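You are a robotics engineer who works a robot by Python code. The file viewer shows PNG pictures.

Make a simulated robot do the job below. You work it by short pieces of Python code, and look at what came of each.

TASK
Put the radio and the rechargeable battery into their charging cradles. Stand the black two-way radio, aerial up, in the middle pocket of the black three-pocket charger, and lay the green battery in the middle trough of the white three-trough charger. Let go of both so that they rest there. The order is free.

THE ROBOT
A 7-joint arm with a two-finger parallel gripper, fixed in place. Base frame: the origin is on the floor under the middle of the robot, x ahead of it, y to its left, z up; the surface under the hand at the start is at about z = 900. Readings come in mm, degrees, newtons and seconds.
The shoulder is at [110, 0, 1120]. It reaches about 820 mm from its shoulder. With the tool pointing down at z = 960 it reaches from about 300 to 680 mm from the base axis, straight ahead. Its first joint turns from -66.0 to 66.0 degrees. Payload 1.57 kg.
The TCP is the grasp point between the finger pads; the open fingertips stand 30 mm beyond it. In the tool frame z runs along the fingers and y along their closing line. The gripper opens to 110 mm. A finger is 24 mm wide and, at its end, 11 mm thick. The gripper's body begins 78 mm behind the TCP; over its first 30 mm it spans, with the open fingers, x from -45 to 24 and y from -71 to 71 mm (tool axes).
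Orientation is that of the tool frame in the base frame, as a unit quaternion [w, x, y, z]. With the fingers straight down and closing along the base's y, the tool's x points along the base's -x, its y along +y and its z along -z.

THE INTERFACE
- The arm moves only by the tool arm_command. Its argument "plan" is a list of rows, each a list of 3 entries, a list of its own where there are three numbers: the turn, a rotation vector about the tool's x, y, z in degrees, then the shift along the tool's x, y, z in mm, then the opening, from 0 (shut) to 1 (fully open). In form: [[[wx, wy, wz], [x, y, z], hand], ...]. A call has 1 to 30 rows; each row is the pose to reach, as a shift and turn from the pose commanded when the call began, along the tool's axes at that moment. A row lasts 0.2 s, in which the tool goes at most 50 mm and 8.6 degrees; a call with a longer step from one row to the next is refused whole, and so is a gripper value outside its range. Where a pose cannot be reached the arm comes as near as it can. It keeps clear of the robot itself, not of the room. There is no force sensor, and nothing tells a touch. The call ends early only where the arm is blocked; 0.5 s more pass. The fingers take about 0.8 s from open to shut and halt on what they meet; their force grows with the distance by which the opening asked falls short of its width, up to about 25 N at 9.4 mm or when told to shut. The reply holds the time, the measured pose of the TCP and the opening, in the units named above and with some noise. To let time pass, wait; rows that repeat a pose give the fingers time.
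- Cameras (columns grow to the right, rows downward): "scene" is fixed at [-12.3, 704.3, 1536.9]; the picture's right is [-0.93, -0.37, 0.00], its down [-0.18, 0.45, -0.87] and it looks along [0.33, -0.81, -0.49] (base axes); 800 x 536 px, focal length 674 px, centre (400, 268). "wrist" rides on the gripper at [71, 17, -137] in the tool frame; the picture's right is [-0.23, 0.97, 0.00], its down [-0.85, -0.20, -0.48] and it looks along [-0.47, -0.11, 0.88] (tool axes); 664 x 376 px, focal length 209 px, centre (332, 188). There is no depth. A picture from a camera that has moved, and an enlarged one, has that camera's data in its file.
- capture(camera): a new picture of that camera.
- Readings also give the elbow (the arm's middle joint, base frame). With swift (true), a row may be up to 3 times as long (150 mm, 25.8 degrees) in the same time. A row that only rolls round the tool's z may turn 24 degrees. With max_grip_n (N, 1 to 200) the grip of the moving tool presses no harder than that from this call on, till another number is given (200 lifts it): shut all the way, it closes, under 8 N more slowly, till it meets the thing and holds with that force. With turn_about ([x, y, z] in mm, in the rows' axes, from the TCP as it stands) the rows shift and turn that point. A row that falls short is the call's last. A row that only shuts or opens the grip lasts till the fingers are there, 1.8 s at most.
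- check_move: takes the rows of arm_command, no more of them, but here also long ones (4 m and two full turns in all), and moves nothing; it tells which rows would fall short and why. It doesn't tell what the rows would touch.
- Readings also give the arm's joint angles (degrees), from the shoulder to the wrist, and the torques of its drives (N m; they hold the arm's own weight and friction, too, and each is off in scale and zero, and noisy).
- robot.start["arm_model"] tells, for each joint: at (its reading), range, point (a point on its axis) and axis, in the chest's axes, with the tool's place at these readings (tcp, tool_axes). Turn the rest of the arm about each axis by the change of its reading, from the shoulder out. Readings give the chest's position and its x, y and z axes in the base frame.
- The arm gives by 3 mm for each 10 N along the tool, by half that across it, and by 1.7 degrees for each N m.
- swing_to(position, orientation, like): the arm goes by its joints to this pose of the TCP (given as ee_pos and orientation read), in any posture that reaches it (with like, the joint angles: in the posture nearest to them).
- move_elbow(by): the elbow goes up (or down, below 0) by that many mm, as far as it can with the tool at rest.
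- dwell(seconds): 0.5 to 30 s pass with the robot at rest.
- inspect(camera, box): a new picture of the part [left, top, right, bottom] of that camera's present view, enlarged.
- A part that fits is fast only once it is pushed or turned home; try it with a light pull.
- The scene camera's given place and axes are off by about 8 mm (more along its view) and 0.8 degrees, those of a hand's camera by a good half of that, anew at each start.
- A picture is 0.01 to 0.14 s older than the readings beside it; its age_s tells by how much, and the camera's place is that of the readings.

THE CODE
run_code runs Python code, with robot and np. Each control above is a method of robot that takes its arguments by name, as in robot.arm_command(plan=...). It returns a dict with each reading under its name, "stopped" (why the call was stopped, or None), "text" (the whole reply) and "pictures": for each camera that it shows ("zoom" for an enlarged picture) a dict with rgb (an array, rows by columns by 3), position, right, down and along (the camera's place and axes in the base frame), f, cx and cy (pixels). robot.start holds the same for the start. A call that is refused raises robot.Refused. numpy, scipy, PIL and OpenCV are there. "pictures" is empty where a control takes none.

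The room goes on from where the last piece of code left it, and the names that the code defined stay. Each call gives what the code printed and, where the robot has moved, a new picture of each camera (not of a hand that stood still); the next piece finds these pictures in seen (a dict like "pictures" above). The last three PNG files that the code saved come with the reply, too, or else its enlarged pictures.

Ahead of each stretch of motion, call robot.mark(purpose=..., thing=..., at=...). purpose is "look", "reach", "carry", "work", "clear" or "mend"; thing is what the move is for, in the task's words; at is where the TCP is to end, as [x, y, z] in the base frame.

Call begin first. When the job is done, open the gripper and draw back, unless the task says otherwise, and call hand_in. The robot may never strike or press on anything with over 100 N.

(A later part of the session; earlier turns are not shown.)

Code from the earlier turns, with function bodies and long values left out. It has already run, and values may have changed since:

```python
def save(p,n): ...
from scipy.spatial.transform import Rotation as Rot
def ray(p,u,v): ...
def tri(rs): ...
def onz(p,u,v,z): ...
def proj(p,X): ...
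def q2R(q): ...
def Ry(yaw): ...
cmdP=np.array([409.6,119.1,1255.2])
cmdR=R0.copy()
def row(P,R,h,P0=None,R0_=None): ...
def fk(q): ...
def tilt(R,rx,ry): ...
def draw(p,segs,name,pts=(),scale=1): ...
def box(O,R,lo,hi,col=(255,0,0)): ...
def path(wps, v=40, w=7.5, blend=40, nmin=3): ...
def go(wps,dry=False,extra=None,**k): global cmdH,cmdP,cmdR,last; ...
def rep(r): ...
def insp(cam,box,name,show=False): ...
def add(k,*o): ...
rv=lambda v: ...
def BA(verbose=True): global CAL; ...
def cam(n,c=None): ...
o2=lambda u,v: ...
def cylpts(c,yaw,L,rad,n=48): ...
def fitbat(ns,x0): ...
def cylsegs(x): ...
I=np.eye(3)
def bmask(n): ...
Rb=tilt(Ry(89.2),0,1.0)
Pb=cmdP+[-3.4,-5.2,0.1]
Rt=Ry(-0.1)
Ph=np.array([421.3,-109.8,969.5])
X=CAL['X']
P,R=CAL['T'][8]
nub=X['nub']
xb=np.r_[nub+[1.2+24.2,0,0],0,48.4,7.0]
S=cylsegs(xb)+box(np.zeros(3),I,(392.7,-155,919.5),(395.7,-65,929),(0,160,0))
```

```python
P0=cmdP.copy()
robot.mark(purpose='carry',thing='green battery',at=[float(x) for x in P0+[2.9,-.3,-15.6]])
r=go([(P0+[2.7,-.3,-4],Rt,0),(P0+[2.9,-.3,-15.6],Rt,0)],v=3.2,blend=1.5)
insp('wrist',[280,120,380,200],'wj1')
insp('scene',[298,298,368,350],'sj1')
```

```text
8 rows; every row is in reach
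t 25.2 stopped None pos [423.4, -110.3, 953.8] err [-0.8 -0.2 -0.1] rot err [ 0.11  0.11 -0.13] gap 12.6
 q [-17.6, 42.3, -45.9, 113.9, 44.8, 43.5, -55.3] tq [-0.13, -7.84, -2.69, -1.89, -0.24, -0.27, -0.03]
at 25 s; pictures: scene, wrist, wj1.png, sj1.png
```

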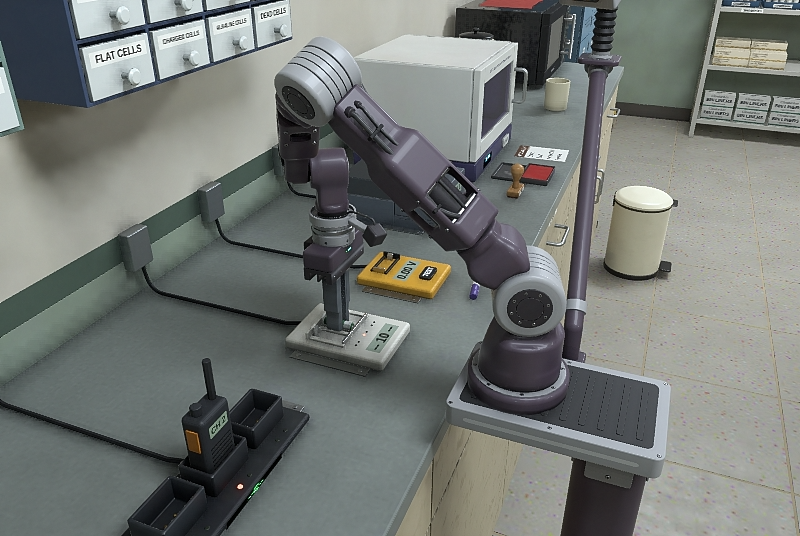

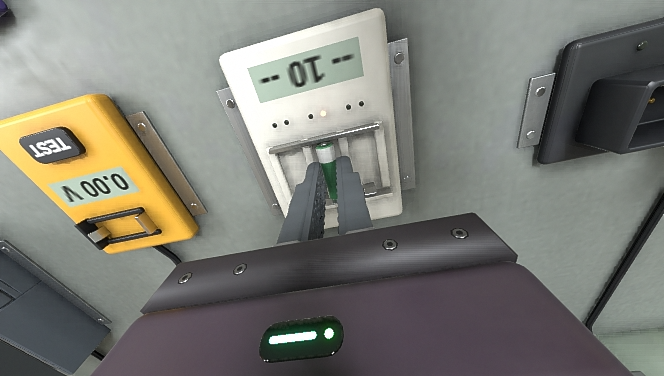

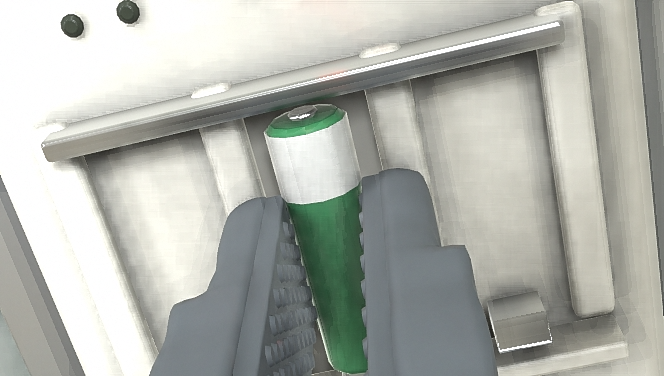

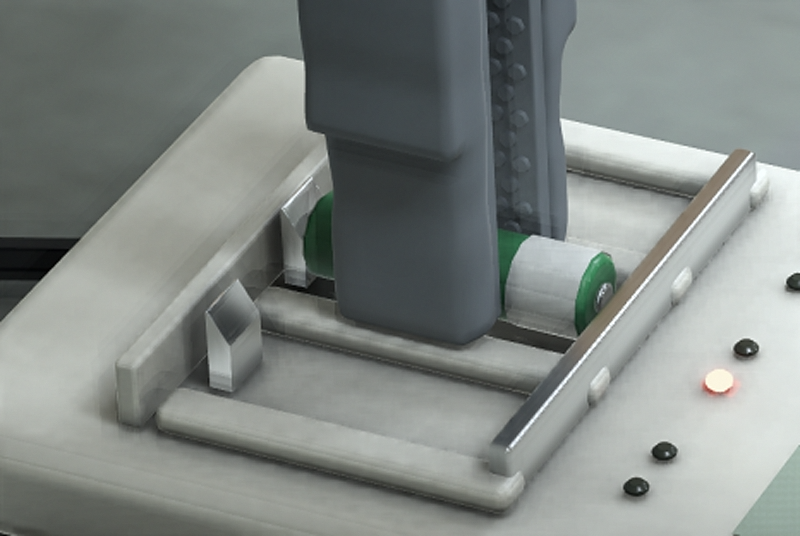

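```python
add('nub2',('wj1',302,112),('sj1',605,295));add('wl1',('wj1',72,26));add('wl2',('wj1',128,11));add('Wbar_o',('wj1',562,26))
add('Wr_t+',('wj1',552,341));add('Wr_t-',('wj1',498,350))
BA();X=CAL['X'];P,R=CAL['T'][9];print(P,X['nub2'],R.T@(X['nub2']-P))
xb=np.r_[X['nub2']+[1.2+24.2,0,0],0,48.4,7.0]
S=cylsegs(xb)+[(np.array([396,-110.2,919.4]),np.array([445,-110.2,919.4]),(0,0,255))]
draw(cam('sj1'),S,'o2.png',scale=1.5)
```

```text
cost 39.48630668282027 scene [ 4.06 -8.47 -7.17  0.21 -0.   -0.04] wrist [ 1.16  1.37  1.37 -0.16 -0.23 -0.17] off [-0.68 -0.34 -0.29] fg [11.62  0.87 29.68]
 stop 0 [ 0.15  0.15  0.16  0.04 -0.08  0.04]
 stop 1 [ 0.5  -0.8  -0.75 -0.06 -0.04 -0.12]
 stop 2 [-0.43 -0.52  0.04 -0.08 -0.04  0.01]
 stop 3 [ 0.47  0.27  0.1  -0.   -0.12 -0.2 ]
 stop 4 [ 0.14 -0.06  0.45 -0.08 -0.08 -0.17]
 stop 5 [-0.62  0.32 -0.33 -0.02 -0.02  0.11]
 stop 6 [-0.57  0.15 -0.14 -0.09 -0.05  0.11]
 stop 8 [-0.26  0.05 -0.26  0.08  0.02 -0.2 ]
 stop 9 [ 0.32  0.16  0.59  0.09  0.01 -0.08]
big [('fg', 'wa3', array([ 0.7, -3.4]))]
[ 423.84 -110.27  954.2 ] [ 397.36 -110.08  927.63] [26.48  0.07 26.57]
at 25 s; pictures: o2.png
```

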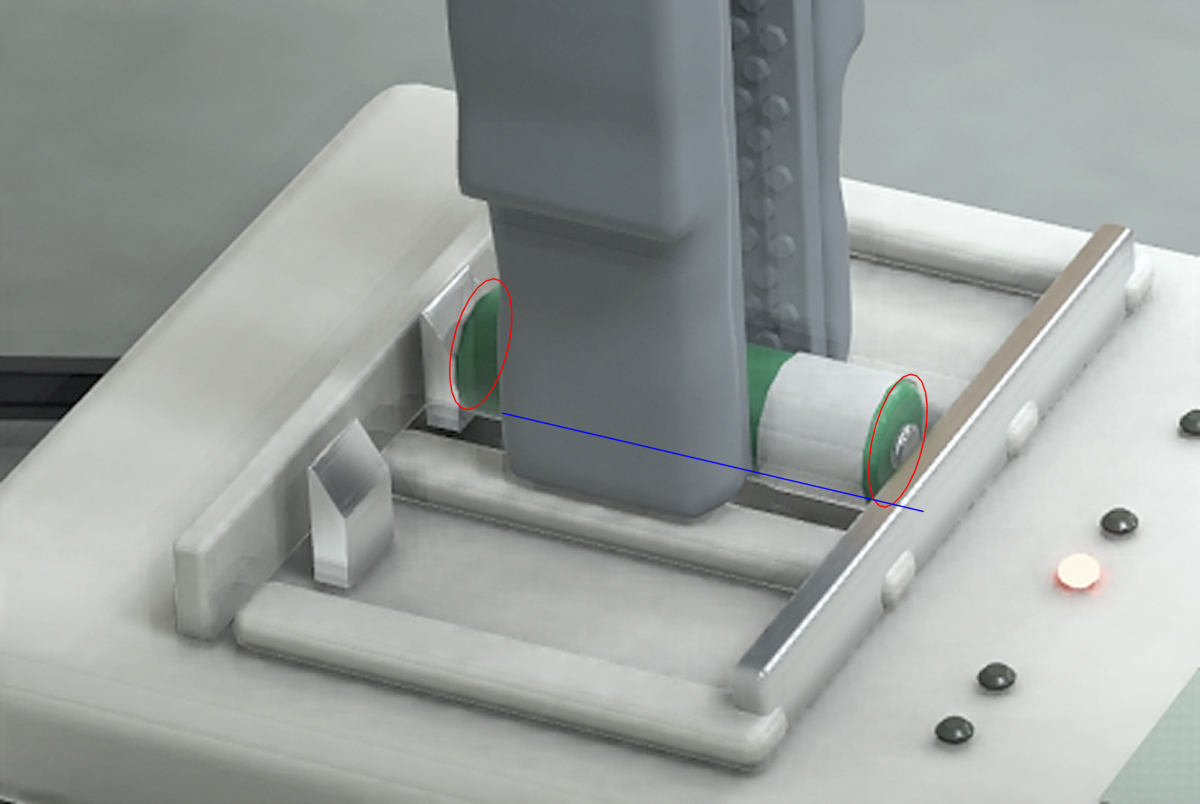

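```python
Pe=cmdP+[0,0,120]
robot.mark(purpose='clear',thing='green battery',at=[float(x) for x in Pe])
r=robot.arm_command(plan=[[[0,0,0],[0,0,0],.24]]);cmdH=.24;print(r['finger_gap'],r['stopped'])
r=go([(cmdP+[0,0,25],Rt,.3),(Pe,Rt,1.0)],v=35,blend=10)
insp('scene',[298,298,368,350],'sk1')
insp('scene',[150,345,290,510],'sk2')
insp('wrist',[270,100,370,190],'wk1')
```

```text
26.3 None
6 rows; every row is in reach
t 27.4 stopped None pos [424.3, -110.6, 1073.9] err [ 0.1 -0.5  0. ] rot err [-0.23  0.11 -0.24] gap 109.8
 q [-28.8, 29.9, -59.5, 105.3, 28.8, 61.7, -41.3] tq [-0.13, -6.4, -2.06, -3.38, -0.59, 0.14, 0.05]
at 27 s; pictures: scene, wrist, sk1.png, sk2.png, wk1.png
```

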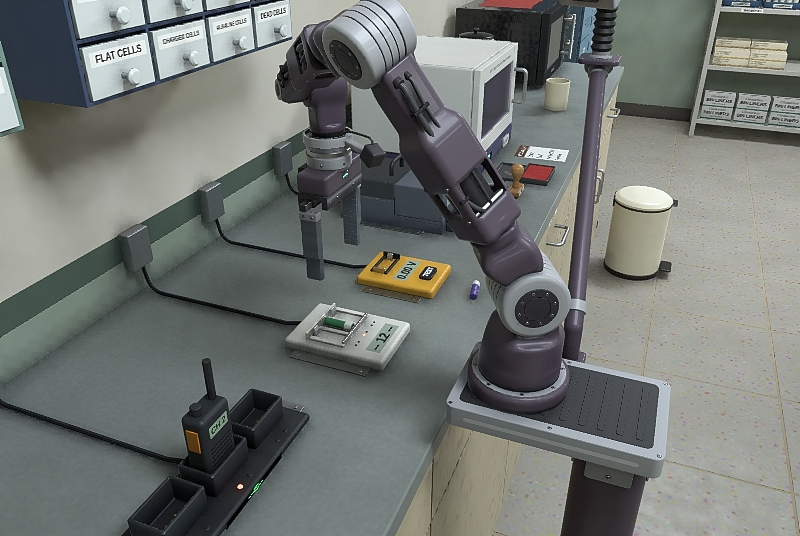

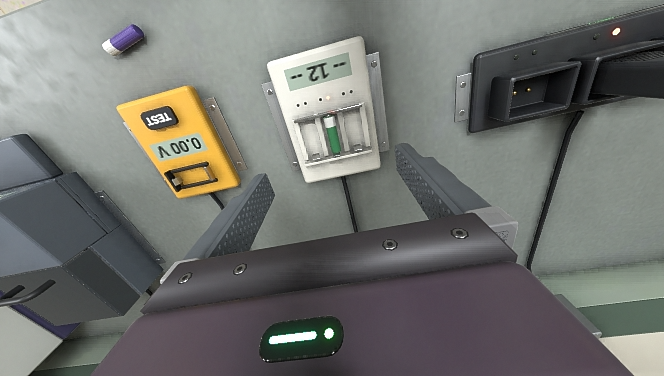

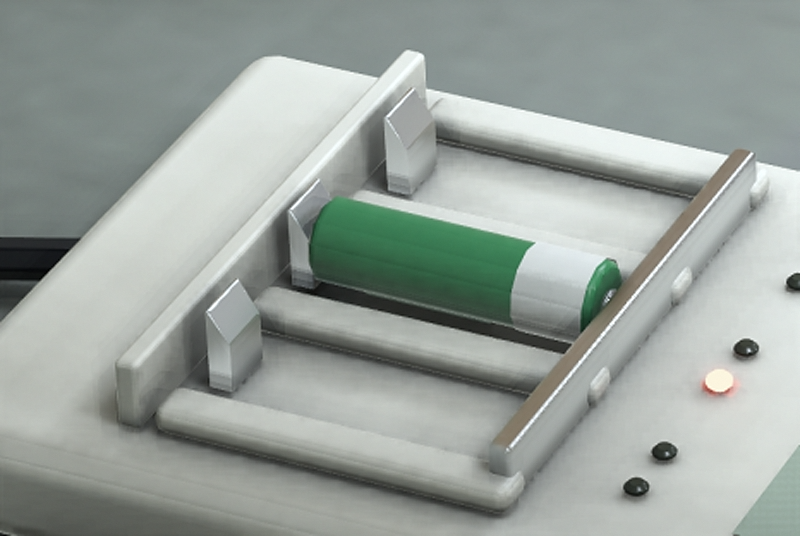

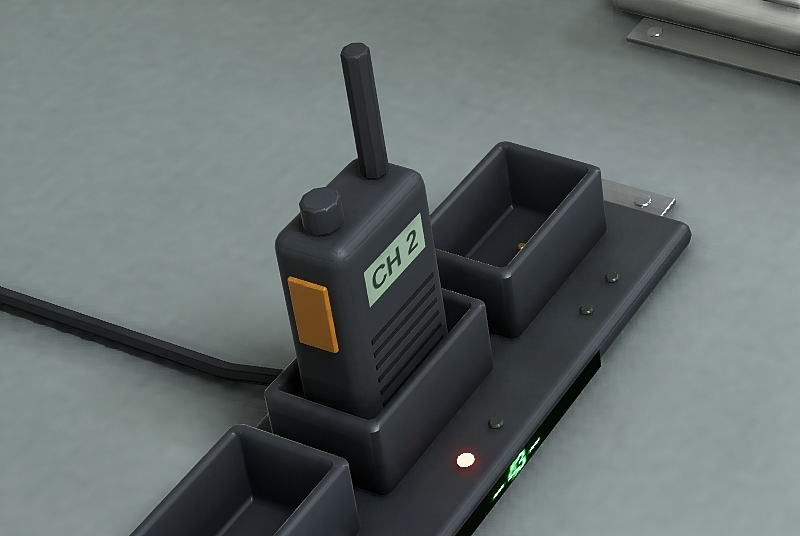

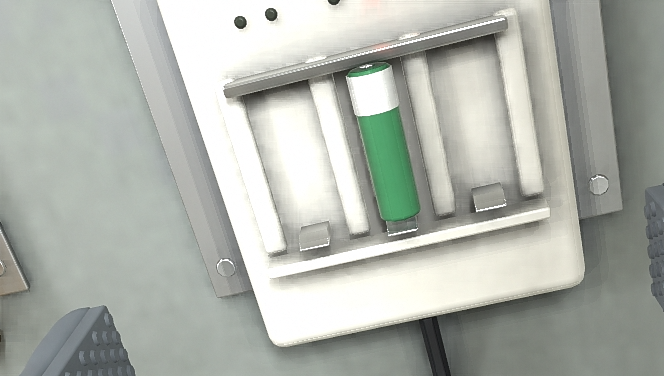

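```python
xb=np.r_[395.7+1.2+24.2,-110.2,926.4,0,48.4,7.0]
draw(cam('sk1'),cylsegs(xb),'o2.png')
print('purple start/now',onz(robot.start['pictures']['scene'],475,290,903),onz(seen['scene'],475,290,903))
```

```text
purple start/now [ 255.8  -328.63  903.  ] [ 255.8  -328.63  903.  ]
at 27 s; pictures: o2.png
```

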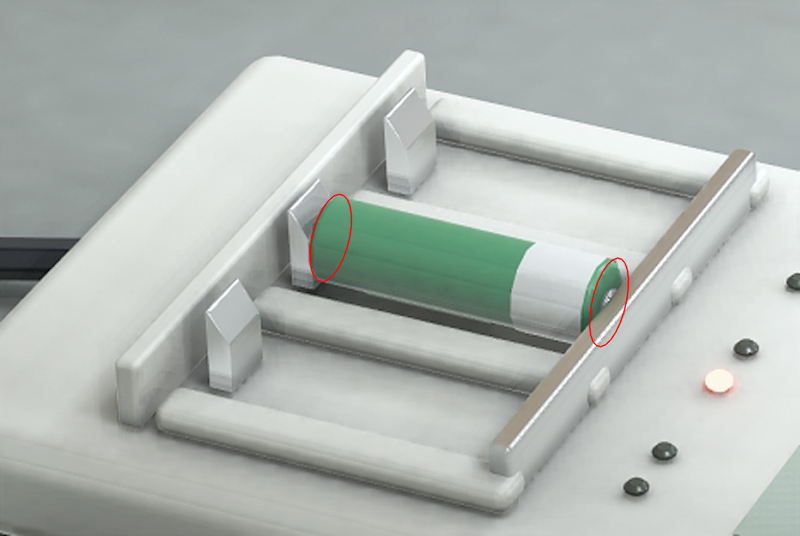

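Request:
hand_in()

```text
Handed in.
```

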